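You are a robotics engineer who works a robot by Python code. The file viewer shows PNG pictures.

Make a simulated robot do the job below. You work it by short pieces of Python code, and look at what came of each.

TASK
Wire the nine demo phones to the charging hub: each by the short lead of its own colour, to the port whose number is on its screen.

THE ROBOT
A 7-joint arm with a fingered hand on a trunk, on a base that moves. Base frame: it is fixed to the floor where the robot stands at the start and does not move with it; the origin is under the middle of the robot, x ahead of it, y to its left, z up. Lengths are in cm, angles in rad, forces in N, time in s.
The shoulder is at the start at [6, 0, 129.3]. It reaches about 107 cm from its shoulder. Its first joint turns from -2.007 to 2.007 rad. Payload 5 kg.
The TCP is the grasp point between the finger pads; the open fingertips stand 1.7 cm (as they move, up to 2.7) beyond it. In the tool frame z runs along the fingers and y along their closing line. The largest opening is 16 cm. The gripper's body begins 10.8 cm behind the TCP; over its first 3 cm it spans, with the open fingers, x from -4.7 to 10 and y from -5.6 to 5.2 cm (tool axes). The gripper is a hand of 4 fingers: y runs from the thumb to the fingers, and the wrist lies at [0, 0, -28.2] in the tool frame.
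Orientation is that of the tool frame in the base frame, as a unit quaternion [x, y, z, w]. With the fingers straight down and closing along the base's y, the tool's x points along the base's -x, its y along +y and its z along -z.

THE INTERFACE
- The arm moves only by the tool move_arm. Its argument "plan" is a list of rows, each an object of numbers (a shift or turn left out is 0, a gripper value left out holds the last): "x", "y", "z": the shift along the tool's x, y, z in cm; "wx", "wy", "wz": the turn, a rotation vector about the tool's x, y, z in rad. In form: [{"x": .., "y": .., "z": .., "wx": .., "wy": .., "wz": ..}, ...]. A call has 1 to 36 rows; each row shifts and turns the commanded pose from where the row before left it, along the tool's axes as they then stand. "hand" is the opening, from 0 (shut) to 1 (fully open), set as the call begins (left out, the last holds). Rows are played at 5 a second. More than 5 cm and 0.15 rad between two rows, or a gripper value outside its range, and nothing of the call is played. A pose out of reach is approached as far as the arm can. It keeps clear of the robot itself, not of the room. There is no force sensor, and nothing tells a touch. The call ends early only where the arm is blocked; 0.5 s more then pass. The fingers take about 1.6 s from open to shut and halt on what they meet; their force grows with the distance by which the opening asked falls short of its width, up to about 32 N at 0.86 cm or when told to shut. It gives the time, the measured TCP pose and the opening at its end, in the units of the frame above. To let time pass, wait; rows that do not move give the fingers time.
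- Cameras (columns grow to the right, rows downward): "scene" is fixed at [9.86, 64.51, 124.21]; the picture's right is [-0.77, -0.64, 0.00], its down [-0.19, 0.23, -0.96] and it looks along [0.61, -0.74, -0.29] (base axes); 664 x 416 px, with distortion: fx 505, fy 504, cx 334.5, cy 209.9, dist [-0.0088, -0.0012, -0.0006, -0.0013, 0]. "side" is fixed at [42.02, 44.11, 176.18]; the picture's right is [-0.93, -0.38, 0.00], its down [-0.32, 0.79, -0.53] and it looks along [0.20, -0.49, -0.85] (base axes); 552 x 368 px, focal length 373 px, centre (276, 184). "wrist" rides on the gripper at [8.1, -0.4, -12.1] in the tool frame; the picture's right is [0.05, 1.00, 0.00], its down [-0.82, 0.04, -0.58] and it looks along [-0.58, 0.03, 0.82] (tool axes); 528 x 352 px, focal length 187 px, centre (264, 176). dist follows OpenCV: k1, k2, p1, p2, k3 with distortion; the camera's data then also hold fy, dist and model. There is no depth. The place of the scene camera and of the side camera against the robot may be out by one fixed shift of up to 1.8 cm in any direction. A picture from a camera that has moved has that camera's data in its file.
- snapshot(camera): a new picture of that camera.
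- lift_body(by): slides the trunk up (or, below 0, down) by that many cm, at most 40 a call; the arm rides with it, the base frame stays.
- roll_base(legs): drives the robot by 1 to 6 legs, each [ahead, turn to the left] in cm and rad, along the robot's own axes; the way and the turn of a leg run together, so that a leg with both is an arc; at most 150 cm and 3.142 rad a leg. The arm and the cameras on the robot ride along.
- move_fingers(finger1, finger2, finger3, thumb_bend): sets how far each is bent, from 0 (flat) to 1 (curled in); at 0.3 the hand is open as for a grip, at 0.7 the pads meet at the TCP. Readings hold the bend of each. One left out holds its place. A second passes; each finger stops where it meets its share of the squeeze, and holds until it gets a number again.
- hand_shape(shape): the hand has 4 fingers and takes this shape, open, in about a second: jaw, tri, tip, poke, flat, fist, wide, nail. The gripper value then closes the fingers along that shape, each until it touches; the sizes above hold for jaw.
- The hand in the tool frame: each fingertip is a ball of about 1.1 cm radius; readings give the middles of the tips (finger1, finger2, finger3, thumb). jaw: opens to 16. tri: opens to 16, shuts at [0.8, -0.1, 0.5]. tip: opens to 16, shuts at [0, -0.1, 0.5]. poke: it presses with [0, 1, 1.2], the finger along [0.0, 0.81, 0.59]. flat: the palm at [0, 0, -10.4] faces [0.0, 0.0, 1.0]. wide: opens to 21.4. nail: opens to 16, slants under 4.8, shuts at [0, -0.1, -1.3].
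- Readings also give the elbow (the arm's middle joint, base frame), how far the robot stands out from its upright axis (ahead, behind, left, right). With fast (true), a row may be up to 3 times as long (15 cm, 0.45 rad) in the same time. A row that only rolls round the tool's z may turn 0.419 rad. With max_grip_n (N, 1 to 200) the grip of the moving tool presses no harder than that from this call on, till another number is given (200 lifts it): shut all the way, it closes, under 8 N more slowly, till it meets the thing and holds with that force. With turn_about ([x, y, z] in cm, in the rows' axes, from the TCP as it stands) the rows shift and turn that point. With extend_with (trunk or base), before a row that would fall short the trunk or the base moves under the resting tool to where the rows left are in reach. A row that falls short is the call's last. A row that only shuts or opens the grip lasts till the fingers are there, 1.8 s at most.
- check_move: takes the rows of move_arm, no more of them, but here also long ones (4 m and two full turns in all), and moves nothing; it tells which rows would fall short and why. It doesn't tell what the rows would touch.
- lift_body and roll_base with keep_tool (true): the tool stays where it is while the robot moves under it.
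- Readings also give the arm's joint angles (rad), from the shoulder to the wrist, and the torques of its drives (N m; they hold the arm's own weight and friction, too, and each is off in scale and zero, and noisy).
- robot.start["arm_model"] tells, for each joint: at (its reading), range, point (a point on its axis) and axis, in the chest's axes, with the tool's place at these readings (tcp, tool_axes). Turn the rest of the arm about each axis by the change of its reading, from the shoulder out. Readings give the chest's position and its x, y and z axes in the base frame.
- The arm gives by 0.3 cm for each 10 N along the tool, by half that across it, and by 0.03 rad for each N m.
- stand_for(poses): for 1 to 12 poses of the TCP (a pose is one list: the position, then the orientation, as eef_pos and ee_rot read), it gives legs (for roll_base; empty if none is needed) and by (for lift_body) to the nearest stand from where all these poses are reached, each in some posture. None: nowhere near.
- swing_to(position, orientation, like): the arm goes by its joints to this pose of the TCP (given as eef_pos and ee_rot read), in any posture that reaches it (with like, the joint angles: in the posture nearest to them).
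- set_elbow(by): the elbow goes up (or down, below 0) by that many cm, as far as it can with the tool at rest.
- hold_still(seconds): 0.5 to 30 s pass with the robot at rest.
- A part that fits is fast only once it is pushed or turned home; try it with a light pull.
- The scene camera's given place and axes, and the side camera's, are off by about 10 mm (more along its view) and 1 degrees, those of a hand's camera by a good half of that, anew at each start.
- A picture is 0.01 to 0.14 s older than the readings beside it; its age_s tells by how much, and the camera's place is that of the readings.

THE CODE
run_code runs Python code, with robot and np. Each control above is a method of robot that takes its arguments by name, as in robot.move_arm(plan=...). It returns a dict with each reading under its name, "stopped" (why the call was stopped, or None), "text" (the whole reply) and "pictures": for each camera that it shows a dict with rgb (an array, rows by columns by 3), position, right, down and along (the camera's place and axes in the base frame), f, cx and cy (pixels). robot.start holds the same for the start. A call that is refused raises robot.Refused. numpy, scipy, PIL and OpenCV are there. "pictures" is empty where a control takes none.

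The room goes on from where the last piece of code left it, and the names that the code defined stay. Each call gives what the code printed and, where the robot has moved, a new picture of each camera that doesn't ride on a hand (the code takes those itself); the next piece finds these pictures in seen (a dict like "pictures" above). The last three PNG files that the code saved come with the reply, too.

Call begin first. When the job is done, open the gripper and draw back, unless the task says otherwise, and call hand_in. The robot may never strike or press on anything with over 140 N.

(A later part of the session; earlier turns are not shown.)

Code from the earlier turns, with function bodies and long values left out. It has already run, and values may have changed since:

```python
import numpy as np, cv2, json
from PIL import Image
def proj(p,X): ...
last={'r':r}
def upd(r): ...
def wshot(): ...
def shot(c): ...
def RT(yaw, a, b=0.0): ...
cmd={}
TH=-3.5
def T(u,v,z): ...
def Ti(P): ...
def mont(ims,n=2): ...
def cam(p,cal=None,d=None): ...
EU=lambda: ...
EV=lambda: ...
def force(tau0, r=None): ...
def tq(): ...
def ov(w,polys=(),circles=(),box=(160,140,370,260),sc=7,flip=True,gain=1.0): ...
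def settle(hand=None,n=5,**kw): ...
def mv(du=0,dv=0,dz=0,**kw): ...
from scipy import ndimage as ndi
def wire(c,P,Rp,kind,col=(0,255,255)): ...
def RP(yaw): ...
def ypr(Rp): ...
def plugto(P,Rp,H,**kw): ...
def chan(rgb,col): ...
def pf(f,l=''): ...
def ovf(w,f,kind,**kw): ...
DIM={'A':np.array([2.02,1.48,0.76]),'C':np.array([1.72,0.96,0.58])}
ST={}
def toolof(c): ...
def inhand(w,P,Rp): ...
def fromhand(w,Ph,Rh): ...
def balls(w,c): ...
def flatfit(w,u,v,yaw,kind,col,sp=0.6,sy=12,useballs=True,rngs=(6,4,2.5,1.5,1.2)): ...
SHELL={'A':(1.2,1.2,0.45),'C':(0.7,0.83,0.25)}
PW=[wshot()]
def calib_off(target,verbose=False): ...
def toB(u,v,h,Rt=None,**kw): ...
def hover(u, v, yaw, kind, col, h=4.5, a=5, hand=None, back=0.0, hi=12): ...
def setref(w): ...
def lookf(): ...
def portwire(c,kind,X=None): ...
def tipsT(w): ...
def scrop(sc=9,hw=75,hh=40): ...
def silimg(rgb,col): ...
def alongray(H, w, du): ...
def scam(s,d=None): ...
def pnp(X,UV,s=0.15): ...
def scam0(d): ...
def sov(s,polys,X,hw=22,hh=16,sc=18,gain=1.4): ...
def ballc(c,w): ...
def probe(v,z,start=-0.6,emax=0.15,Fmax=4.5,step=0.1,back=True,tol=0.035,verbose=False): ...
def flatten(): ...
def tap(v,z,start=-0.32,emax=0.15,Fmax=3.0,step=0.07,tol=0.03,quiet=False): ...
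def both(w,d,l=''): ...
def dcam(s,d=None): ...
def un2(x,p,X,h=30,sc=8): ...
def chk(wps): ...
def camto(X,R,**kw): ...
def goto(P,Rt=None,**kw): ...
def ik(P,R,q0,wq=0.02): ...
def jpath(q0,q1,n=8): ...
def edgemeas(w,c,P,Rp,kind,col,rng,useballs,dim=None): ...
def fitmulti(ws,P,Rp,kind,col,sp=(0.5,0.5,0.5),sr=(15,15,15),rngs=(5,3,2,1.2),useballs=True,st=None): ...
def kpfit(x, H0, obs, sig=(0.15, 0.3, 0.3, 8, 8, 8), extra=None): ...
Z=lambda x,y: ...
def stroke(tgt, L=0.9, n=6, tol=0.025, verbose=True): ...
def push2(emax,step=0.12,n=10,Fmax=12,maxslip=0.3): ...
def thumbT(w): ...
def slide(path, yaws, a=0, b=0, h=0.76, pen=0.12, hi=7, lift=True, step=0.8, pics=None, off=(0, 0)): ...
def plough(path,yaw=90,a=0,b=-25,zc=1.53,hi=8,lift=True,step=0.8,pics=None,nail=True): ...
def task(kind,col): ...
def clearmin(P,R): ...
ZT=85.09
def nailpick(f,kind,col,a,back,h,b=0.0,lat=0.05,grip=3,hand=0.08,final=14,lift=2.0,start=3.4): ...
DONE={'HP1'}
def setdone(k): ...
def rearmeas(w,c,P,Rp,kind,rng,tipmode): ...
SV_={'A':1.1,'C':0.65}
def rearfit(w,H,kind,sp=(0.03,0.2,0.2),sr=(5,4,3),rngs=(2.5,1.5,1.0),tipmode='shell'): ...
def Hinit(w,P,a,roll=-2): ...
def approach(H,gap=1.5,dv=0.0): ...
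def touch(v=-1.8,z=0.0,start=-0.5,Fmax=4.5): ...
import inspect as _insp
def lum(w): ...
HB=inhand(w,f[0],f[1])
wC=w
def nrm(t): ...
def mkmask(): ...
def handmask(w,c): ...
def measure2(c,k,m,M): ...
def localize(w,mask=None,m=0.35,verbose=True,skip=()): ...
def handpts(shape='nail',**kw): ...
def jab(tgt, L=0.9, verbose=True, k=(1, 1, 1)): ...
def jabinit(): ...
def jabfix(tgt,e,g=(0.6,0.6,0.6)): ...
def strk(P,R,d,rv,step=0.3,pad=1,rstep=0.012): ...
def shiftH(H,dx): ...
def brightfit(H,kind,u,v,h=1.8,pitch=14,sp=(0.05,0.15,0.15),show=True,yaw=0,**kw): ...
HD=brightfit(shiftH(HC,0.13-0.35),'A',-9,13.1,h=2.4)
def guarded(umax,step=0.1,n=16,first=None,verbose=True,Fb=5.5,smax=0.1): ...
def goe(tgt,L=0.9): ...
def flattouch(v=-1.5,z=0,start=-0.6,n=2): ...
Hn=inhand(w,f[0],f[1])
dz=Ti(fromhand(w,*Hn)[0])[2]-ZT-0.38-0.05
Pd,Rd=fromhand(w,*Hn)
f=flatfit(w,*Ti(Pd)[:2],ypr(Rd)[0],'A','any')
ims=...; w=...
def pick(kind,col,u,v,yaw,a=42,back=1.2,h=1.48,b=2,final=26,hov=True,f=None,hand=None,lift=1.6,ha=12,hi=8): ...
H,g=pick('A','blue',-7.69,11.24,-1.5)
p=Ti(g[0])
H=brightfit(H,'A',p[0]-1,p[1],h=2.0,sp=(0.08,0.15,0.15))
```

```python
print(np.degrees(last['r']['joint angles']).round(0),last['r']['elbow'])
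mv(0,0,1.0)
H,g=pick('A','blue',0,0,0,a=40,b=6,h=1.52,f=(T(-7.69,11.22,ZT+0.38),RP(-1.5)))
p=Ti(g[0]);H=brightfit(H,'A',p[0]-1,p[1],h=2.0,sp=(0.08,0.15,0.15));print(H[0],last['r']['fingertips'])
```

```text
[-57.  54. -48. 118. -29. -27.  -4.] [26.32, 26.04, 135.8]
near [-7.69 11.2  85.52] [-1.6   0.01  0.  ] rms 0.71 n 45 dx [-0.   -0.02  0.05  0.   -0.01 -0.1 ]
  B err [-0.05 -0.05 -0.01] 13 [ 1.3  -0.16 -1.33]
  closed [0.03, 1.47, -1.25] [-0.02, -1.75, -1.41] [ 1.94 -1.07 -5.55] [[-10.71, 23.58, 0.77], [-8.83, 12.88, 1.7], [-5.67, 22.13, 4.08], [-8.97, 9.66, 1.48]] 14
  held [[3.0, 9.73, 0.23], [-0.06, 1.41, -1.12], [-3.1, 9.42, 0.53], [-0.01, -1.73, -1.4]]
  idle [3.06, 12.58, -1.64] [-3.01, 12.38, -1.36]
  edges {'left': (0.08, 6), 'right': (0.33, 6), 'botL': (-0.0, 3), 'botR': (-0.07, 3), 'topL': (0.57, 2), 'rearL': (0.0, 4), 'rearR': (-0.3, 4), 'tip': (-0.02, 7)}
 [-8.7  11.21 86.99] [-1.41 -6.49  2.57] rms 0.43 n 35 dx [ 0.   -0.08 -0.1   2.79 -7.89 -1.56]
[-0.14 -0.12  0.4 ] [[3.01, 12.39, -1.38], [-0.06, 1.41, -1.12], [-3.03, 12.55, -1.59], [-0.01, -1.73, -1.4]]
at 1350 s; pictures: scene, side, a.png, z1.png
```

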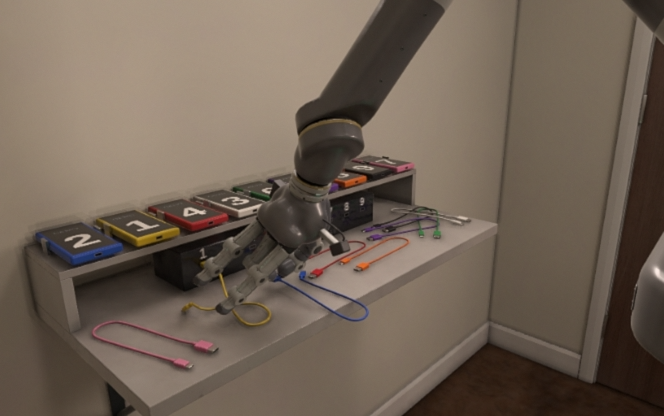

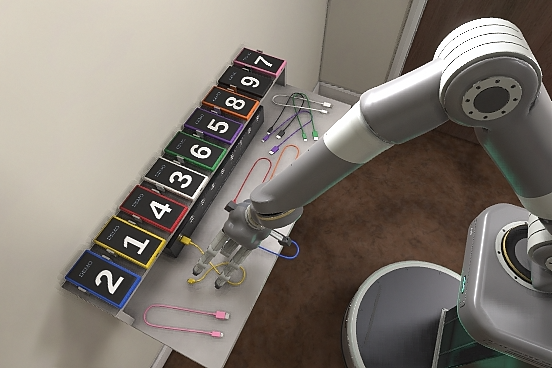

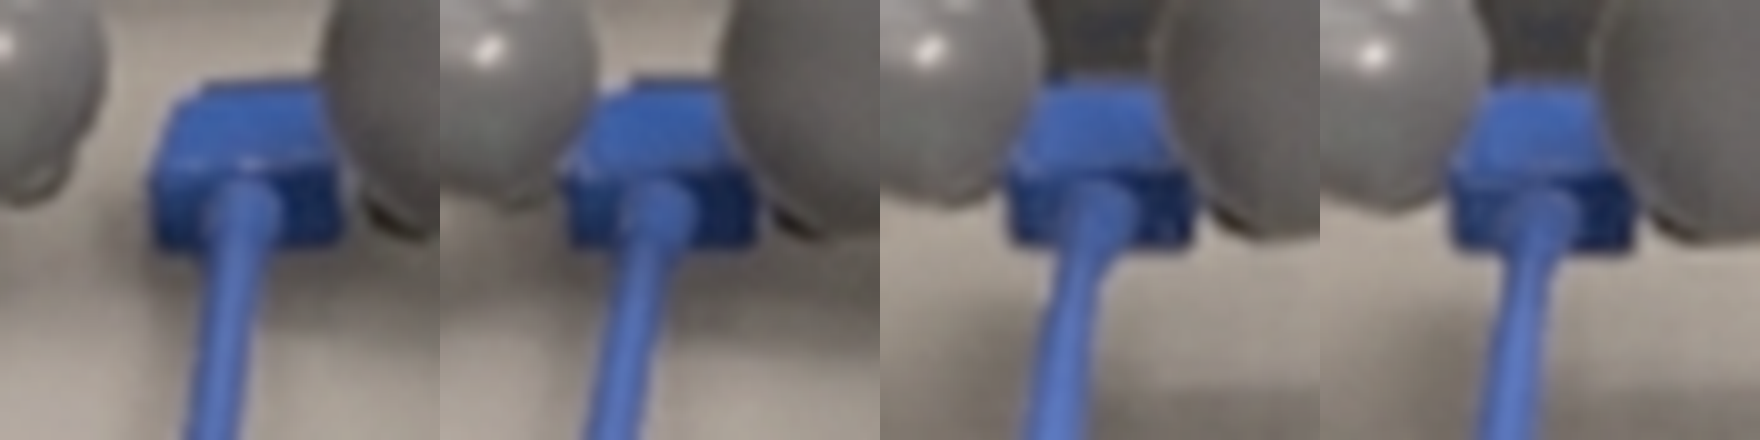

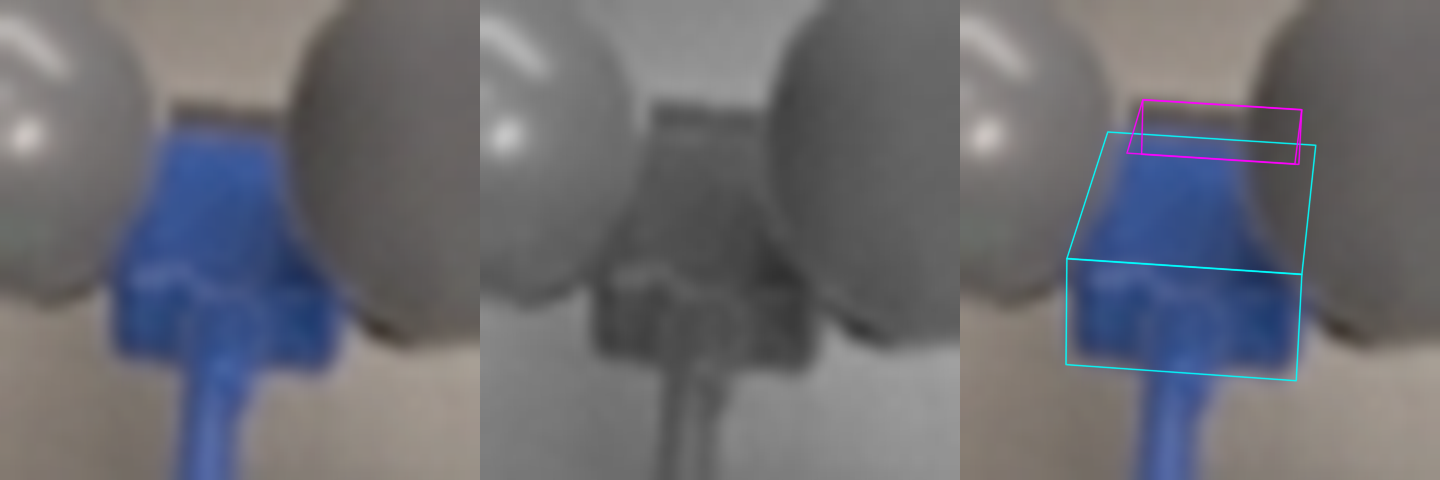

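```python
src=_insp.getsource(rearmeas)
src=src.replace("    else: E+=[('front'","    if tipmode=='shell': E+=[('shL',(L+SV_[kind]-0.42,sw/2,sh/2),(L+SV_[kind]-0.08,sw/2,sh/2),0,1.3),('shR',(L+SV_[kind]-0.42,-sw/2,sh/2),(L+SV_[kind]-0.08,-sw/2,sh/2),0,1.3)]\n    else: E+=[('front'")
src=src.replace("if any(np.linalg.norm(q-u)<rr+0.9 for u,rr in bl): continue","if any(np.linalg.norm(q-u)<rr+(0.6 if nm[:2]=='sh' else 0.9) for u,rr in bl): continue")
src=src.replace("n=np.array([e[1],-e[0]]);n*=","e=e if nm[:2]!='sh' else np.array([0,1.]);n=np.array([e[1],-e[0]]);n*=").replace("np.sign(n@((ua+ub)/2-cen))","np.sign(n@((ua+ub)/2-(cen if nm[:2]!='sh' else proj(c,P+Rp.apply([L+0.6,0,0])))))")
exec(src);RM_SRC=src
def plugchan(w,col):
    if col in('white','black'): return (w['rgb']@np.array([.3,.59,.11]))/255.
    return np.sqrt(np.abs(chan(w['rgb'],col))+0.01)
def setref2(w):
    P,Rq=fromhand(w,*ST['H']);c=cam(w);L,W,Hh=DIM[ST['kind']]/2;pr=lambda *a:proj(c,P+Rq.apply(a));(b1,_),(b2,_)=balls(w,c)
    fr=pr(L-0.1,0,Hh);gx=(b1[0]*0.55+b2[0]*0.45)
    def win(x,y,hx,hy): 
        X,Y=np.meshgrid(x+np.arange(-hx,hx+.01,1.0),y+np.arange(-hy,hy+.01,0.5));return np.stack([Y.ravel()-0.5,X.ravel()-0.5])
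    a,b=pr(-L,W-0.17,-Hh),pr(-L,-W+0.17,-Hh);l,r=pr(-L,W,-0.05),pr(-L,-W,-0.05)
    def winx(x,y): 
        X,Y=np.meshgrid(x+np.arange(-3,3.01,0.5),y+np.arange(-1,1.01,1));return np.stack([Y.ravel()-0.5,X.ravel()-0.5])
    Ws=[(win(gx,fr[1]-0.5,1,3),0),(np.hstack([win(*a,1,3),win(*b,1,3)]),0),(np.hstack([winx(*l),winx(*r)]),1)]
    im=plugchan(w,ST['col']);ST['ref2']=[(q,ax,ndi.map_coordinates(im,q,order=3)) for q,ax in Ws]
def slip2(w):
    im=ndi.spline_filter(plugchan(w,ST['col']));out=[];S=np.arange(-3,3.01,0.05)
    for q,ax,t in ST['ref2']:
        Q=np.repeat(q[:,None,:],len(S),1);Q[ax]+=S[:,None];V=ndi.map_coordinates(im,Q,order=3,prefilter=False)
        V=V-V.mean(1,keepdims=True);t=t-t.mean();out.append(S[np.argmax(V@t/np.linalg.norm(V,axis=1))])
    return np.array(out)
def guarded(umax,step=0.08,n=24,verbose=True,lagmax=0.2,smax=0.45,vz=None,ulat=-0.12,tol=0.05):
    e0=ST['e'].copy();t0=tq();tot=0;L=[];PW.clear();PW.append(ST['w']);ST['t0']=t0;why='n';setref2(ST['w']);lags=[0]
    for i in range(n):
        mv(step,0,0,check=False);tot+=step;w,e=lookf();s_=slip2(w);F=force(t0);PW.append(w)
        lag=tot-(e[0]-e0[0]);lags.append(lag);dl=lag-min(lags[-6:]);L.append((e[0],e[1],e[2],dl,s_[0],s_[1],F[0]))
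        if max(abs(s_[0])*0.8,abs(s_[1]))>smax: why='slip';break
        if e[0]>umax: why='far';break
        if dl>lagmax or F[0]>12: why='stall';break
        if vz is not None and e[0]<ulat and np.abs(e[1:]-vz).max()>tol: why='drift';break
    if verbose: print('  ',why,' '.join('[%.2f %.2f %.2f|%.2f %.1f %.1f %.0f]'%l for l in L))
    return why,np.array(L)
def approach(H,gap=0.9,dv=0.0):
    ST['H']=H;k=ST['kind'];Lt=DIM[k][0]/2+SHELL[k][0];Rt=RP(0)*H[1].inv();print('  tool b,a,yaw',((RT(TH,0).inv()*Rt).as_rotvec(degrees=True)*[-1,-1,-1]).round(1))
    plugto(ST['port']-(Lt+gap+2.0)*EU()+dv*EV(),RP(0),H,step=1.5,rstep=0.08,pad=1);w=calib_off(None)
    plugto(ST['port']-(Lt+gap)*EU()+dv*EV(),RP(0),H,step=0.7,pad=1);w,e=lookf();setref(w);print('  at',e,ST['nloc'],ypr(ST['f'][1]))
H=brightfit(H,'A',p[0]-1,p[1],h=2.0,sp=(0.08,0.15,0.15));print(H[0],last['r']['fingertips'])
```

```text
edges {'left': (0.06, 6), 'right': (0.03, 5), 'botL': (0.06, 3), 'botR': (0.05, 3), 'rearL': (-0.06, 5), 'rearR': (-0.89, 5), 'tip': (-0.01, 9)}
 [-8.74 11.35 87.06] [  0.2  -14.36   0.72] rms 0.35 n 36 dx [ 0.01 -0.03 -0.01  0.72 -0.07 -0.25]
[-0.14 -0.15  0.41] [[3.01, 12.39, -1.38], [-0.07, 1.24, -1.14], [-3.03, 12.55, -1.59], [-0.02, -1.77, -1.17]]
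at 1351 s; pictures: scene, side, z1.png
```

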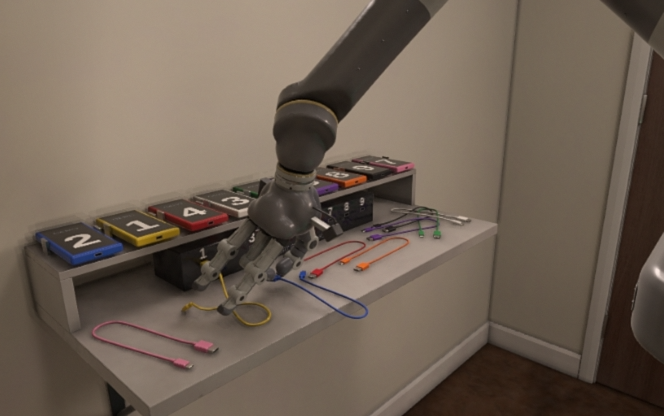

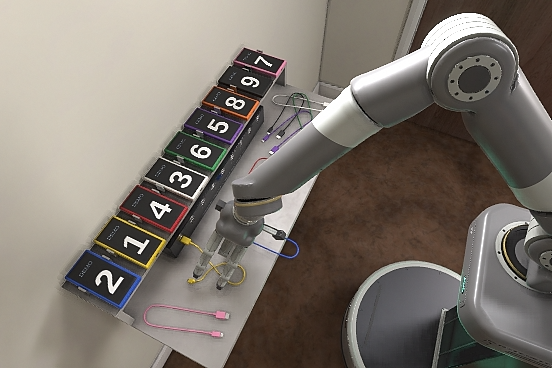

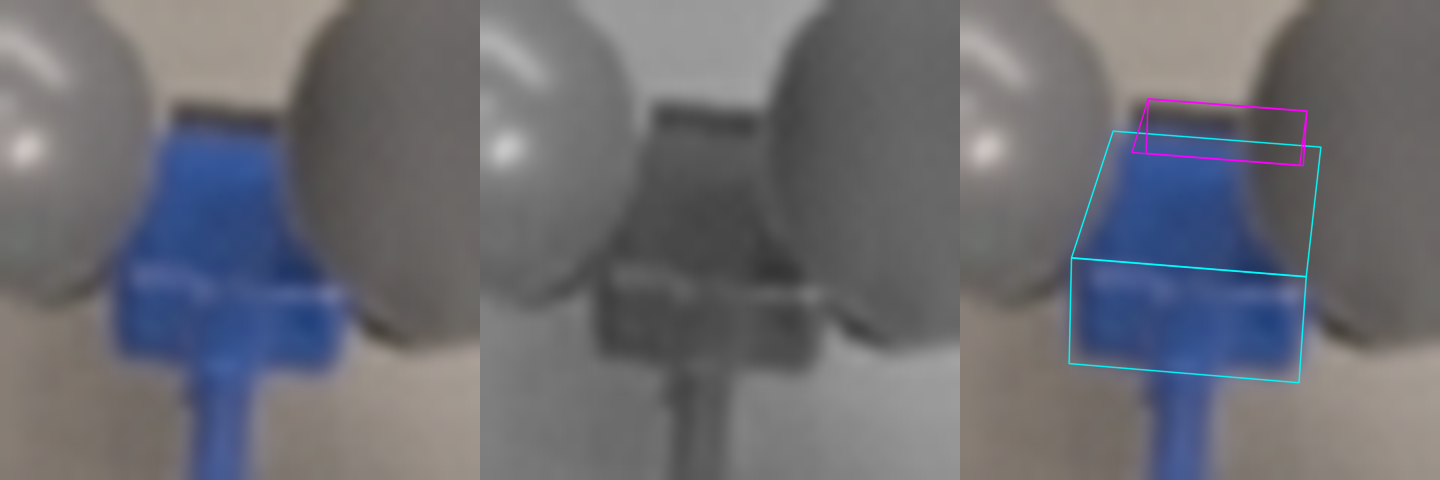

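```python
src=RM_SRC.replace("if any(np.linalg.norm(q-u)<rr+(0.6 if nm[:2]=='sh' else 0.9) for u,rr in bl): continue","if nm[:2]!='sh' and any(np.linalg.norm(q-u)<rr+0.9 for u,rr in bl): continue")
src=src.replace("            ms.append(","""            if nm[:2]=='sh':
                Y=lambda p_:sum(k_*ndi.map_coordinates(h,[[p_[1]-0.5],[p_[0]-0.5]],prefilter=False)[0] for k_,h in zip((.3,.59,.11),ch))
                qq=q+n*sx[j];tp=proj(c,P+Rp.apply([L+SV_[kind],0,sh/2]));gx=0.55*bl[0][0][0]+0.45*bl[1][0][0];bg=Y((gx,tp[1]+2.5));ins=Y(qq-1.2*n);out=max(Y(qq+0.8*n),Y(qq+1.2*n))
                if not (abs(bg-ins)>0.08 and (out-ins)/(bg-ins)>0.72): continue
            ms.append(""")
src=src.replace("(L+SV_[kind]-0.42,sw/2,sh/2),(L+SV_[kind]-0.08,sw/2,sh/2),0,1.3","(L+SV_[kind]-0.45,sw/2,sh/2),(L+SV_[kind]-0.15,sw/2,sh/2),0,2.2").replace("(L+SV_[kind]-0.42,-sw/2,sh/2),(L+SV_[kind]-0.08,-sw/2,sh/2),0,1.3","(L+SV_[kind]-0.45,-sw/2,sh/2),(L+SV_[kind]-0.15,-sw/2,sh/2),0,2.2")
exec(src);RM_SRC2=src
ims=[]
for x,H_ in [(ST['wb'],H),(wC,HB),(ST['ws'][1],inhand(ST['ws'][1],g[0],g[1])),(ST['ws'][0],inhand(ST['ws'][0],g[0],g[1]))]:
    f=rearfit(x,H_,'A',sp=(0.08,0.2,0.15));pf(f);ims.append(ov(x,wire(cam(x),f[0],f[1],'A'),box=(244,146,286,186),sc=10,gain=1.4))
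    if x is ST['wb']: H=inhand(x,f[0],f[1])
Image.fromarray(mont(ims,4)).save('a.png');print(H[0])
```

```text
edges {'left': (0.05, 6), 'right': (0.03, 5), 'botL': (0.02, 3), 'botR': (0.08, 3), 'rearL': (-0.01, 5), 'rearR': (-0.9, 5), 'tip': (0.0, 7)}
 [-8.74 11.35 87.05] [  0.06 -14.42   0.34] rms 0.36 n 34 dx [ 0.01  0.   -0.01 -0.35  0.06 -0.14]
  edges {'left': (-0.01, 6), 'right': (-0.0, 6), 'botL': (0.08, 3), 'botR': (-0.01, 3), 'topL': (-0.47, 1), 'rearL': (-0.03, 4), 'rearR': (0.5, 5), 'tip': (-0.0, 7)}
 [-8.86 13.17 87.05] [ -0.13 -12.7    0.73] rms 0.27 n 35 dx [ 0.   -0.   -0.    0.91 -1.19 -0.24]
  edges {'left': (0.04, 2), 'right': (-0.35, 3), 'botL': (0.01, 3), 'botR': (0.03, 3), 'topL': (-0.52, 6), 'rearL': (0.11, 2), 'rearR': (0.54, 4), 'tip': (0.01, 7), 'shL': (0.02, 2)}
 [-7.7  11.34 85.47] [-1.85 -0.64  3.15] rms 0.41 n 32 dx [-0.01  0.14 -0.05  3.15  0.64 -0.27]
  edges {'left': (0.01, 6), 'right': (0.03, 6), 'botL': (0.14, 3), 'botR': (-0.0, 3), 'topL': (0.03, 6), 'topR': (0.17, 2), 'rearL': (0.24, 5), 'rearR': (0.48, 5), 'tip': (-0.0, 10), 'shL': (0.0, 2)}
 [-7.69 11.22 85.4 ] [-2.7  -0.61 -0.84] rms 0.29 n 48 dx [-0.    0.02 -0.12 -0.84  0.63 -1.09]
[-0.15 -0.15  0.42]
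at 1351 s; pictures: a.png
```

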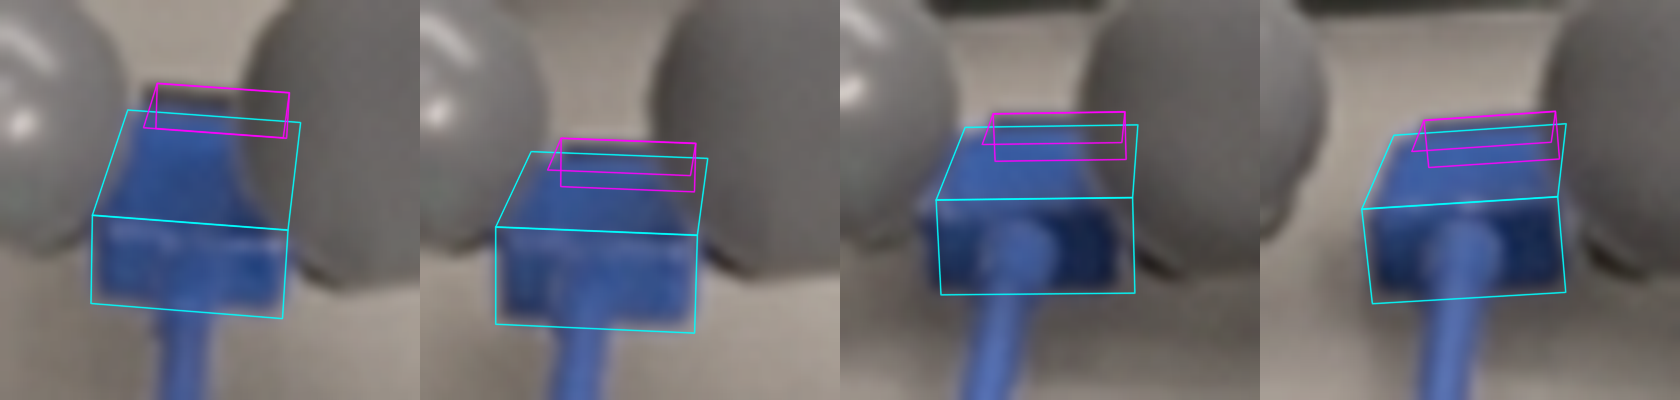

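```python
def rows(x,y0,y1,x0=258,x1=276):
    g_=x['rgb'].astype(float)@np.array([.3,.59,.11]);print('   x ',' '.join('%3d'%i for i in range(x1-1,x0-1,-1)))
    for j in range(y1-1,y0-1,-1): print(j,' ',' '.join('%3d'%g_[j,i] for i in range(x1-1,x0-1,-1)))
x=ST['wb'];rows(x,173,180);P,Rq=fromhand(x,*H);print(proj(cam(x),P+Rq.apply([[1.96,0.6,0.225],[1.96,-0.6,0.225]])))
x=ST['ws'][0];rows(x,171,177,252,272);print(proj(cam(x),T(-7.69,11.22,ZT+0.38)+RP(-1.5).apply([[1.96,0.6,0.225],[1.96,-0.6,0.225],[-0.98,0.74,-0.35]])))
```

```text
x  275 274 273 272 271 270 269 268 267 266 265 264 263 262 261 260 259 258
179    83  85 106 124 127 128 128 128 129 130 129 130 132 127  95  55  45  51
178    84  84  98 119 124 124 125 126 127 130 129 131 133 124  78  45  45  50
177    82  80  90 111  93  82  84  89  93 103 111 112 116 105  63  42  45  50
176    82  80  88 106  68  46  47  50  52  57  60  60  64  67  49  44  43  49
175    81  79  86  98  65  47  49  48  46  42  42  39  42  54  47  41  44  49
174    81  78  80  81  63  58  58  59  56  52  52  50  52  58  49  42  46  49
173    79  78  78  67  57  58  58  59  58  57  57  58  60  58  47  45  47  50
[[270.34 177.46]
 [257.09 176.51]]
   x  271 270 269 268 267 266 265 264 263 262 261 260 259 258 257 256 255 254 253 252
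176   130 129 129 130 132 131 132 133 132 133 134 137 133 103  58  41  45  49  51  55
175   131 132 133 133 133 135 134 134 133 130 131 133 131  99  58  42  44  50  52  55
174   135 135 127 125 121 117 114 111 106 100  98  95  90  68  47  43  45  49  53  56
173   134 126  89  70  70  68  64  63  61  59  59  58  58  53  48  44  45  51  53  57
172   114  97  66  59  59  58  58  59  60  60  60  60  61  62  51  44  46  49  52  56
171    75  68  65  65  65  64  63  63  63  64  64  63  64  63  52  44  45  49  51  55
[[270.18 174.86]
 [256.94 175.65]
 [274.65 157.02]]
at 1351 s; pictures: none, as the robot has not moved
```

```python
src=RM_SRC2.replace("(out-ins)/(bg-ins)>0.72)","((out-ins)/(bg-ins)>0.85 or ((out-ins)/(bg-ins)>0.5 and out>Y(qq+2.8*n)+0.04)))");exec(src);RM_SRC3=src
x=ST['wb'];f=rearfit(x,H,'A',sp=(0.05,0.2,0.15),sr=(5,4,4));pf(f);H=inhand(x,f[0],f[1]);print(proj(cam(x),f[0]+f[1].apply([[1.96,0.6,0.225],[1.96,-0.6,0.225]])))
def attempt(v,z,u0=-0.32,umax=0.75,n=5,tol=0.03,**kw):
    for k in range(n):
        stroke((u0,v,z),L=0.7,n=5,tol=tol,verbose=False)
        why,L=guarded(umax,vz=np.array([v,z]),**kw)
        if why!='drift': break
    return why,L
plugto(T(-7,13.1,ZT+3.6),RP(0),H,step=1.0,rstep=0.08)
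approach(H);why,L=attempt(0,0)
Image.fromarray(mont([ov(x,portwire(cam(x),'A'),box=(246,146,286,186),sc=8,gain=1.5) for x in PW[-5:]],5)).save('a.png')
```

```text
edges {'left': (0.04, 6), 'right': (-0.14, 6), 'botL': (0.05, 3), 'botR': (0.03, 3), 'rearL': (0.02, 5), 'rearR': (-0.85, 5), 'tip': (-0.01, 9), 'shL': (-0.01, 2)}
 [-8.73 11.38 87.05] [  2.26 -14.27   2.11] rms 0.39 n 39 dx [ 0.    0.03 -0.    1.23 -0.11  2.14]
[[271.43 177.6 ]
 [258.16 176.59]]
  tool b,a,yaw [-2.3 31.9  0.4]
  at [-0.9  -0.12  0.03] 6 [ 0.21 -0.09  0.14]
   slip [-0.34 -0.03 -0.03|0.06 -0.0 -0.1 -0] [-0.19 0.01 -0.05|0.00 0.6 0.2 -0]
at 1362 s; pictures: scene, side, a.png
```

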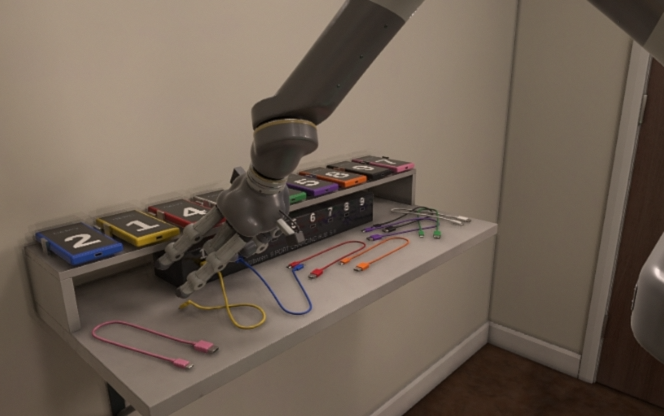

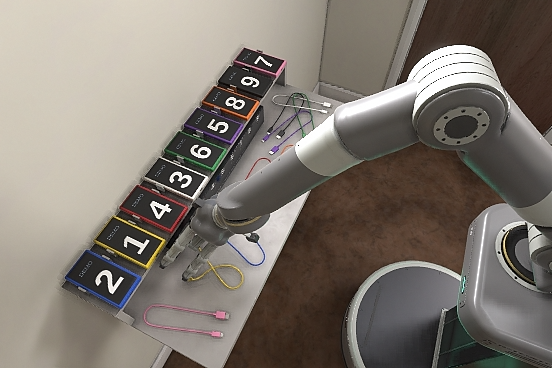

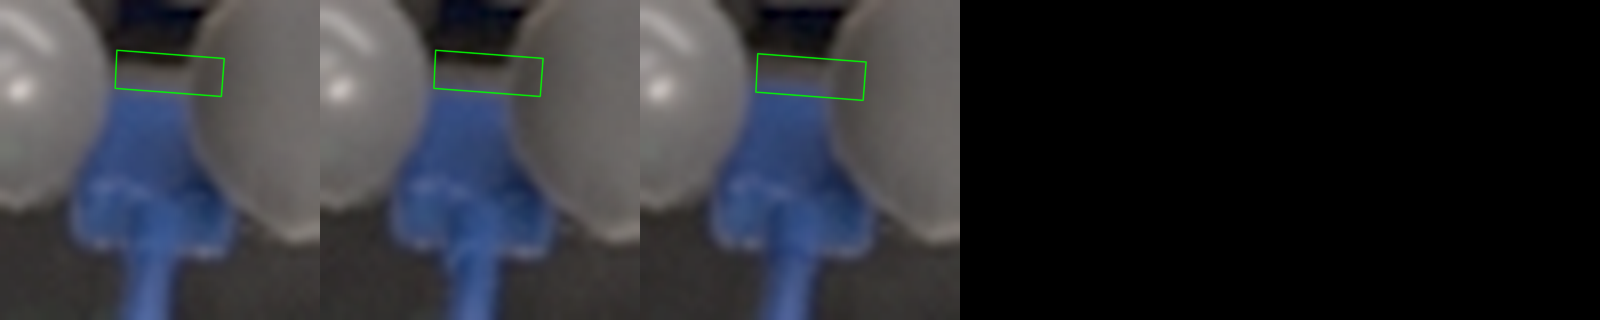

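```python
exec(_insp.getsource(guarded).replace("max(abs(s_[0])*0.8,abs(s_[1]))>smax","max(-s_[0]*0.7,abs(s_[1]))>smax"))
def showPW(n=5):
    Image.fromarray(mont([ov(x,portwire(cam(x),ST['kind']),box=(246,146,286,186),sc=8,gain=1.5) for x in PW[-n:]],n)).save('a.png')
why,L=attempt(0,0);showPW()
```

```text
drift [-0.25 0.01 0.06|0.07 -0.0 -0.1 1]
   drift [-0.27 -0.07 0.05|0.00 0.0 0.0 -1]
   drift [-0.19 0.03 0.05|0.05 -0.4 -0.0 -1] [-0.17 0.10 0.04|0.10 -0.6 -0.1 2]
   drift [-0.30 -0.04 0.05|0.04 -0.0 -0.1 -1] [-0.14 0.01 0.08|0.00 -0.3 -0.1 -2]
   stall [-0.20 0.03 -0.05|0.00 -0.1 -0.1 -2] [-0.18 0.00 -0.04|0.06 0.3 0.1 1] [-0.09 -0.06 -0.02|0.05 0.3 -0.0 2] [-0.07 -0.06 0.00|0.11 0.3 0.0 5] [-0.07 -0.06 -0.02|0.19 0.3 -0.0 6] [-0.09 -0.06 0.00|0.29 0.4 0.0 8]
at 1399 s; pictures: scene, side, a.png
```

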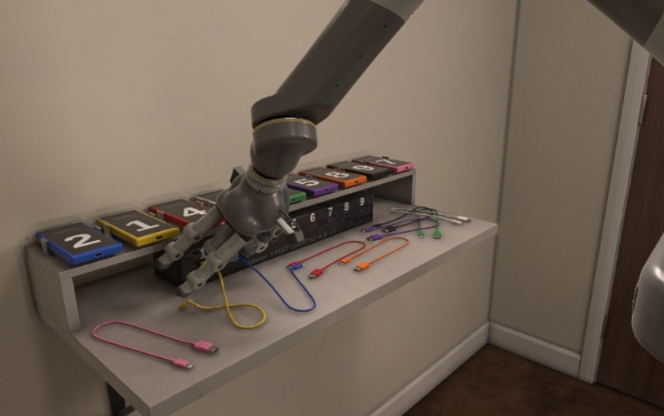

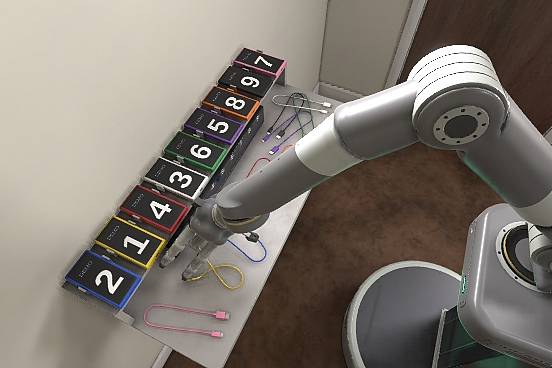

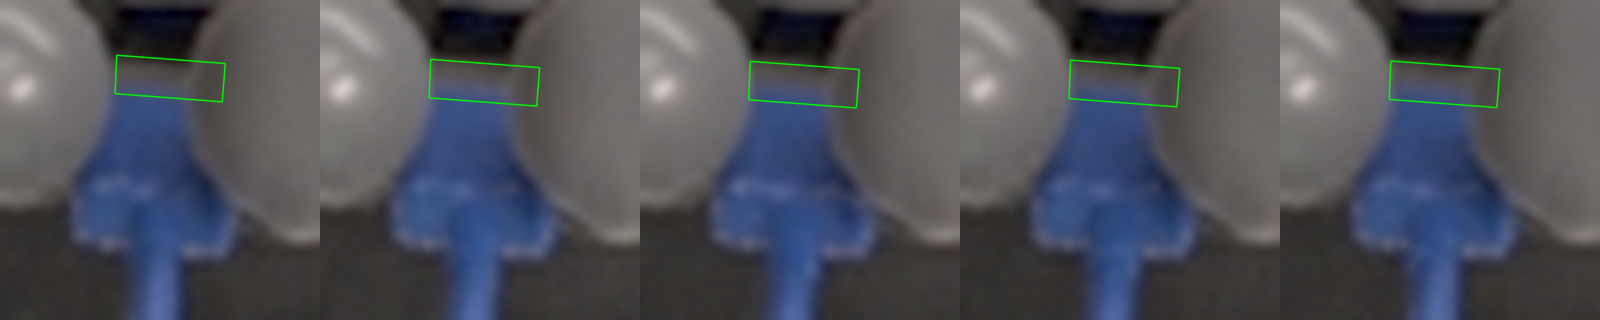

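```python
t0=ST['t0']
for d in [(-0.1,0.06,0.02),(0,0.06,0.02),(0,0.06,0),(0,0.05,0)]:
    mv(*d,check=False);w,e=lookf();PW.append(w);print(d,e.round(2),slip2(w).round(1),force(t0).round(0))
    if e[0]>0.02 or e[1]>0.06: break
showPW()
```

```text
(-0.1, 0.06, 0.02) [-0.06 -0.07  0.01] [ 0.3 -0.  -0.1] [4. 2. 1.]
(0, 0.06, 0.02) [-0.06 -0.06  0.03] [ 0.3  0.  -0.1] [ 6.  3. -1.]
(0, 0.06, 0) [-0.04 -0.06  0.06] [-0.  -0.1 -0.1] [ 6.  4. -1.]
(0, 0.05, 0) [-0.05 -0.07 -0.  ] [ 0.2  0.  -0.1] [6. 3. 1.]
at 1401 s; pictures: scene, side, a.png
```

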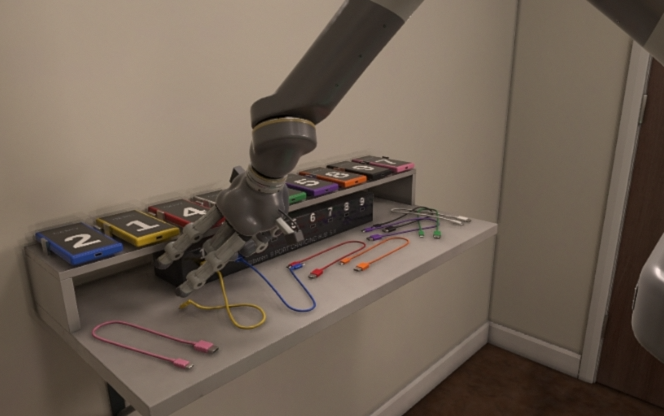

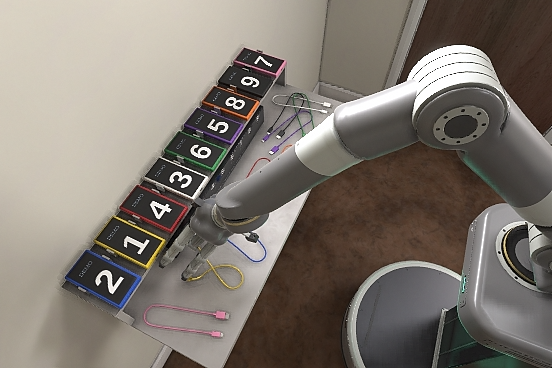

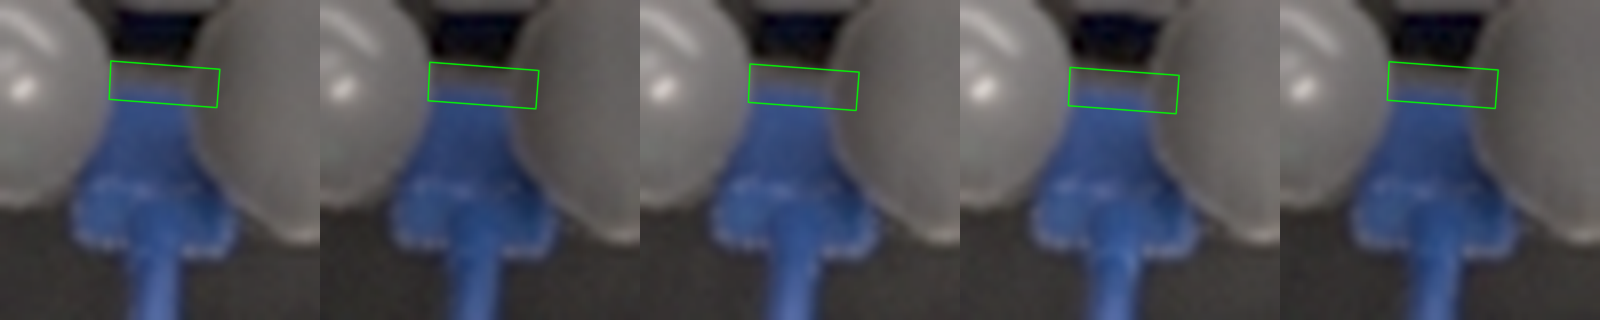

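```python
LOG=[]
def jabs(d0,aims,over=0.17,L=0.7,n0=1):
    # light strokes at the port; stops when one goes in, or the plug slips
    w,e=lookf();ST['Pc']=cmd['P']-(T(*e)-T(0,0,0))
    def one(t):
        P=ST['Pc']+T(*t)-T(0,0,0);goto(P-L*EU(),step=1.0,check=False);t0=tq();ST['t0']=t0;goto(P,step=0.24,pad=1,check=False);w,e=lookf();return w,e,force(t0)
    for i in range(n0+1):
        t=np.array([d0-0.2,*aims[0]]);w,e,F=one(t);jabfix(t,e,(1,1,1) if i==0 else (.5,.5,.5))
    setref2(w);PW.clear();PW.append(w)
    for v,z in aims:
        t=np.array([d0+over,v,z]);w,e,F=one(t);s_=slip2(w);PW.append(w);jabfix(t,e,(0,.3,.3));k=0
        while e[0]<d0+0.1 and F[0]<4.5 and k<2 and abs(s_[1])<0.4:
            mv(0.08,0,0,check=False);w,e=lookf();F=force(ST['t0']);s_=slip2(w);k+=1
        res='slip' if abs(s_[1])>0.45 or s_[0]<-0.9 else 'in' if e[0]>=d0+0.1 else 'no'
        print('  %s aim %.2f %.2f -> [%.2f %.2f %.2f] slip %.1f %.1f %.1f F %.0f %.0f %.0f +%d'%(res,v,z,*e,*s_,*F,k));LOG.append((ST['key'],d0,*e,res))
        if res!='no': return res
    mv(-L,0,0,check=False);return 'no'
mv(-0.6,-0.2,0,check=False,pad=1)
res=jabs(-0.08,[(0,0.03),(0,0.03),(0.03,0.06),(-0.03,0.06),(0.04,0),(-0.1,0.03)]);showPW()
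```

```text
no aim 0.00 0.03 -> [-0.14 0.05 0.12] slip -0.7 -0.2 -0.1 F 5 0 0 +0
  no aim 0.00 0.03 -> [-0.11 -0.09 0.05] slip -0.3 -0.1 -0.1 F 6 1 1 +1
  no aim 0.03 0.06 -> [-0.13 -0.01 0.08] slip -0.4 -0.1 -0.0 F 9 1 -1 +1
  no aim -0.03 0.06 -> [-0.12 0.08 0.11] slip -0.3 -0.1 -0.1 F 5 1 0 +0
  slip aim 0.04 0.00 -> [0.14 0.04 0.06] slip -0.2 -2.4 1.9 F -2 -0 2 +0
at 1413 s; pictures: scene, side, a.png
```

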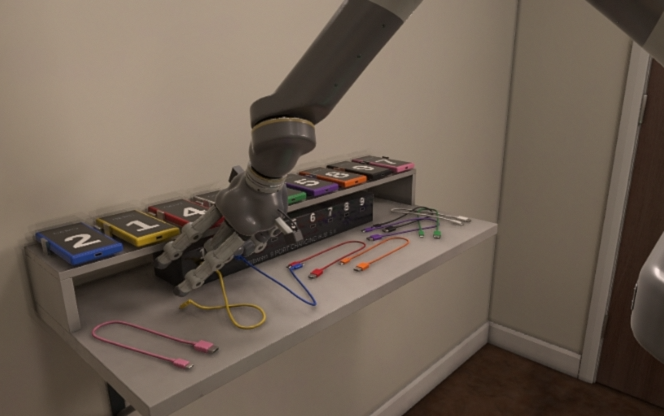

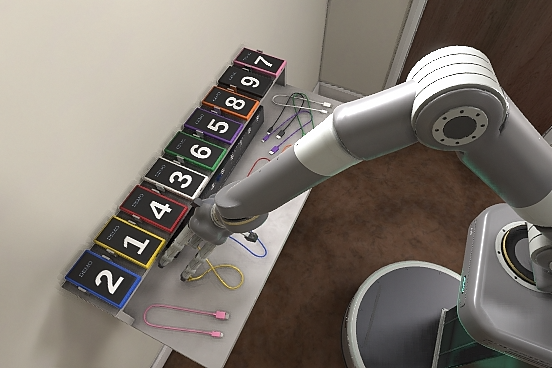

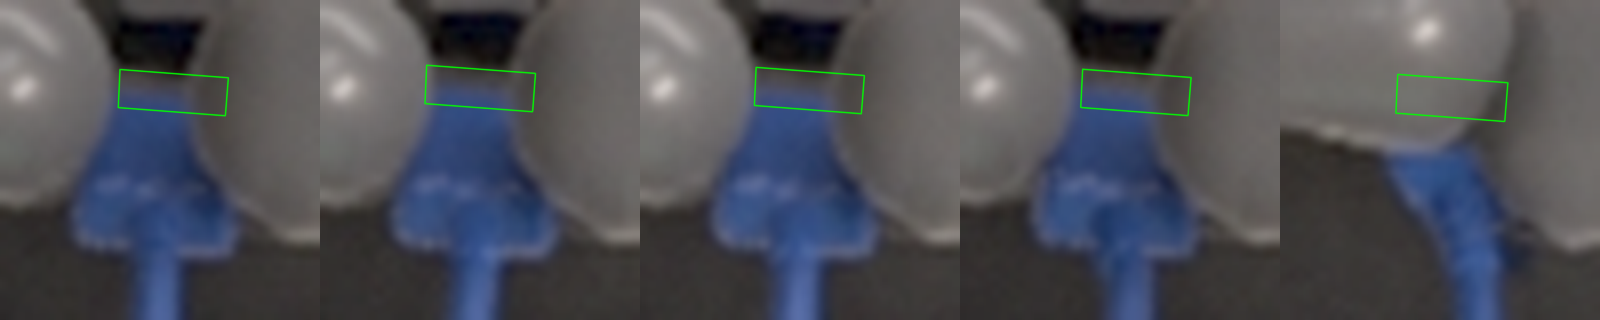

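```python
w=wshot();localize(w,skip=DONE,verbose=False);print(last['r']['fingertips'],tipsT(w))
s=shot('scene');s2=shot('side');c2=dcam(s2);P=ST['port']-2*EU();u,v=np.int32(proj(c2,P))
Image.fromarray(np.hstack([ov(w,portwire(cam(w),'A'),box=(236,126,296,196),sc=8,gain=1.5),sov(s,lambda c:[],P,hh=28,hw=28,sc=10),ov(c2,[],box=(u-20,v-20,u+20,v+20),sc=14,flip=False)])).save('a.png')
```

```text
[[3.02, 12.57, -1.58], [0.0, 0.2, -2.11], [-3.03, 12.55, -1.59], [-0.03, -1.69, -1.09]] [[-4.33, 25.84, 3.5], [-2.06, 13.56, 6.0], [0.8, 25.94, 6.69], [-1.5, 11.64, 5.22]]
at 1413 s; pictures: a.png
```

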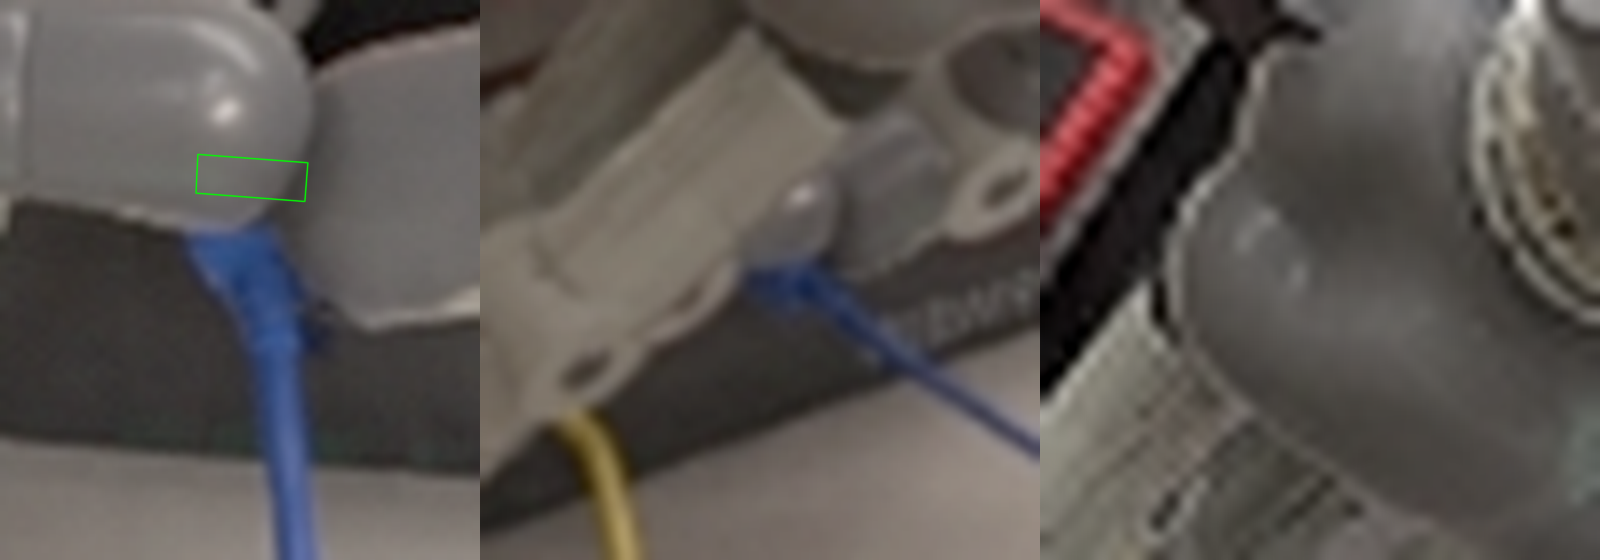

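```python
mv(-2.5,0,0,step=0.7,check=False);toB(-8,10.5,3.5,RT(TH,28,4),step=1.0,pad=1);calib_off(None);toB(-8,10.5,2.0,step=0.5,pad=1);w=wshot()
settle(0.14,max_grip_n=14);mv(-0.5,0,2.5,step=0.8,pad=1);w2=calib_off(None)
Image.fromarray(np.hstack([ov(w,box=(200,110,330,220),sc=6),ov(w2,box=(200,90,330,200),sc=6)])).save('a.png');print(TH,last['r']['robot x, y, heading'],last['r']['trunk travel left (down, up)'],last['r']['stands out'])
```

```text
-3.5 [-0.04, -0.22, 0.001] [-76.2, 22.8] [73.4, 30.2, 34.5, 34.5]
at 1420 s; pictures: scene, side, a.png
```

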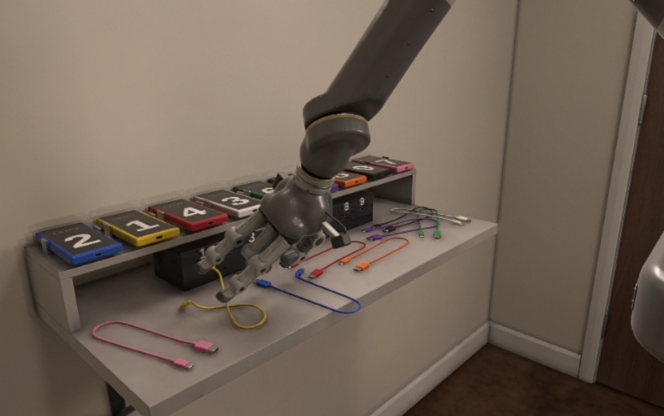

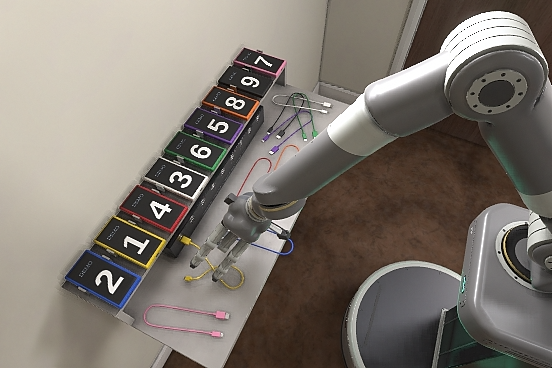

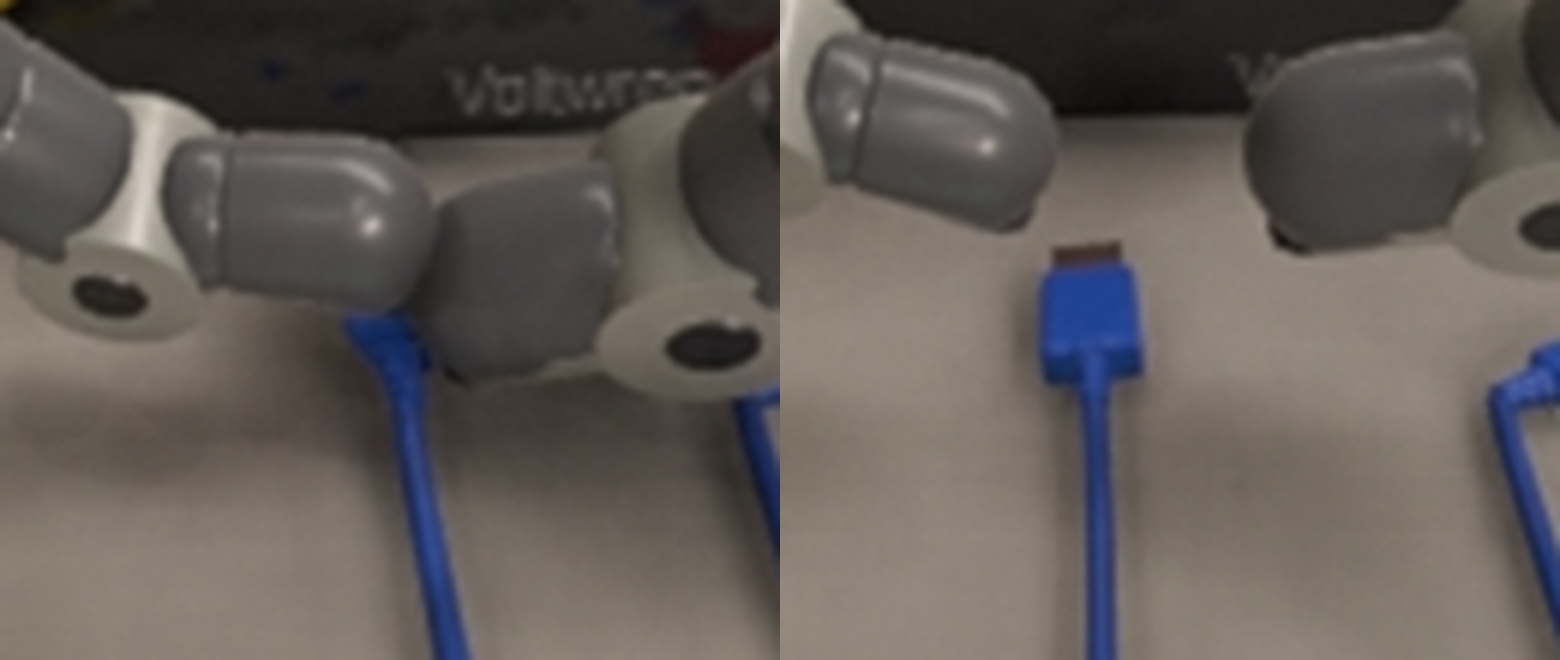

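```python
toB(-5,8,5.0,RT(TH,36,0),step=1.5,pad=2)
def Bm():
    w=wshot();k=localize(w,verbose=False,skip=DONE);p,R=toolof(cam(w));return Ti(p+R.apply([-1.5,0,1.7])),k
b0,k=Bm();print(b0,k)
for kind,x in [('r',0.3),('r',0.3),('r',0.15),('r',-0.3),('r',-0.45),('l',0.05),('l',0.05),('l',-0.1),('l',0.2),('l',-0.2)]:
    t_=last['r']['clock']
    try:
        r=upd(robot.roll_base(legs=[[x,0]]) if kind=='r' else robot.lift_body(by=x))
    except Exception as ex: print(kind,x,ex);continue
    b,k=Bm();print(kind,x,(b-b0).round(3),k,r['robot x, y, heading'],r['chest position'],round(r['clock']-t_,1));b0=b
print(r['text'][:300])
```

```text
[-2.17  8.18 88.52] 8
r 0.3 [ 0.38 -0.12  0.01] 8 [0.32, 0.02, -0.001] [0.18, 0.15, 115.35] 1.1
r 0.3 [0.27 0.01 0.04] 8 [0.44, -0.08, -0.001] [0.61, -0.03, 115.22] 1.0
r 0.15 [ 0.13  0.01 -0.03] 8 [0.73, 0.13, 0.001] [0.71, 0.0, 115.42] 0.6
r -0.3 [-0.39 -0.05  0.01] 8 [0.33, -0.15, -0.0] [0.41, 0.03, 115.36] 0.7
r -0.45 [-0.38 -0.01 -0.01] 8 [-0.19, 0.06, -0.0] [-0.04, -0.02, 115.26] 0.9
l 0.05 [0.01 0.01 0.01] 8 [-0.19, 0.06, -0.0] [-0.01, -0.01, 115.26] 0.5
l 0.05 [ 0.01 -0.    0.08] 8 [-0.19, 0.06, -0.0] [-0.02, -0.01, 115.26] 0.5
l -0.1 [ 0.01  0.02 -0.04] 8 [-0.19, 0.06, -0.0] [-0.01, -0.02, 115.26] 0.6
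l 0.2 [ 0.01 -0.01  0.14] 8 [-0.19, 0.06, -0.0] [-0.03, -0.01, 115.26] 0.6
l -0.2 [-0.03  0.04 -0.13] 8 [-0.19, 0.06, -0.0] [-0.02, -0.01, 115.26] 0.8
clock: 1429.3
eef_pos: [72.46, 8.37, 89.05]
ee_rot: [0.026, 0.951, -0.007, 0.307]
gripper_width: 2.27
shape: nail
bend: [0.03, 0.7, 0.02, 0.55]
fingertips: [[2.99, 12.2, -1.3], [0.0, 2.16, -1.28], [-3.01, 12.5, -1.47], [0.08, -2.38, -1.41]]
joint angles: [-0.162, 0.663, 0.021, 1.929, -2.019, 0.182,
at 1429 s; pictures: scene, side
```

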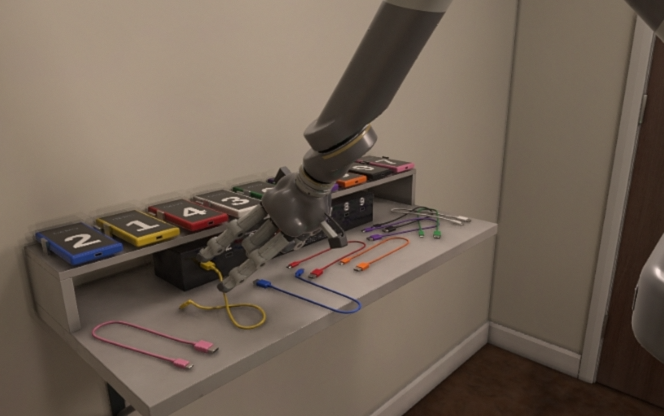

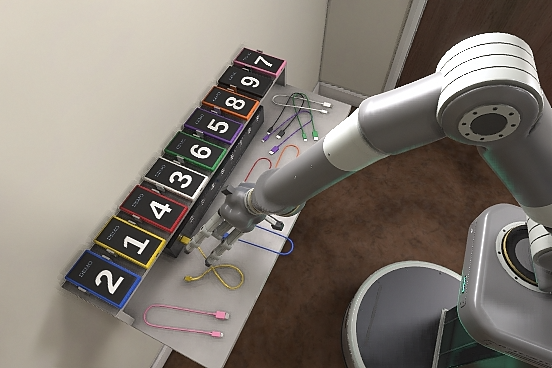

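```python
for kind,xs in [('h',[0.5]*4),('r',[0.1,0.1,0.1,0.1,0.2,-0.6,0.25,0.25,-0.5]),('t',[0.001,0.001,-0.002,0.0005,-0.0005])]:
    o=[]
    for x in xs:
        try: r=upd(robot.hold_still(seconds=x) if kind=='h' else robot.roll_base(legs=[[x,0]]) if kind=='r' else robot.roll_base(legs=[[0,x]]))
        except Exception as ex: print(ex);break
        b,k=Bm();o.append('%g:[%.2f %.3f %.3f]'%(x,*(b-b0)));b0=b
    print(kind,' '.join(o))
print(b0,r['robot x, y, heading'],r['chest position'])
```

```text
h 0.5:[-0.06 -0.062 -0.027] 0.5:[0.00 0.001 0.001] 0.5:[-0.00 0.002 -0.001] 0.5:[0.00 -0.002 0.000]
r 0.1:[0.13 0.002 -0.030] 0.1:[0.09 0.042 0.026] 0.1:[0.15 -0.001 -0.034] 0.1:[0.09 -0.007 -0.013] 0.2:[0.18 0.004 0.011] -0.6:[-0.57 -0.030 0.028] 0.25:[0.24 0.005 -0.059] 0.25:[0.19 0.012 0.017] -0.5:[-0.48 -0.033 -0.009]
t 0.001:[-0.03 0.019 0.045] 0.001:[0.01 -0.003 -0.015] -0.002:[0.00 -0.071 0.005] 0.0005:[0.01 -0.065 -0.003] -0.0005:[-0.00 0.008 0.001]
[-2.19  7.91 88.54] [-0.26, 0.11, -0.005] [-0.09, -0.15, 115.27]
at 1441 s; pictures: scene, side
```

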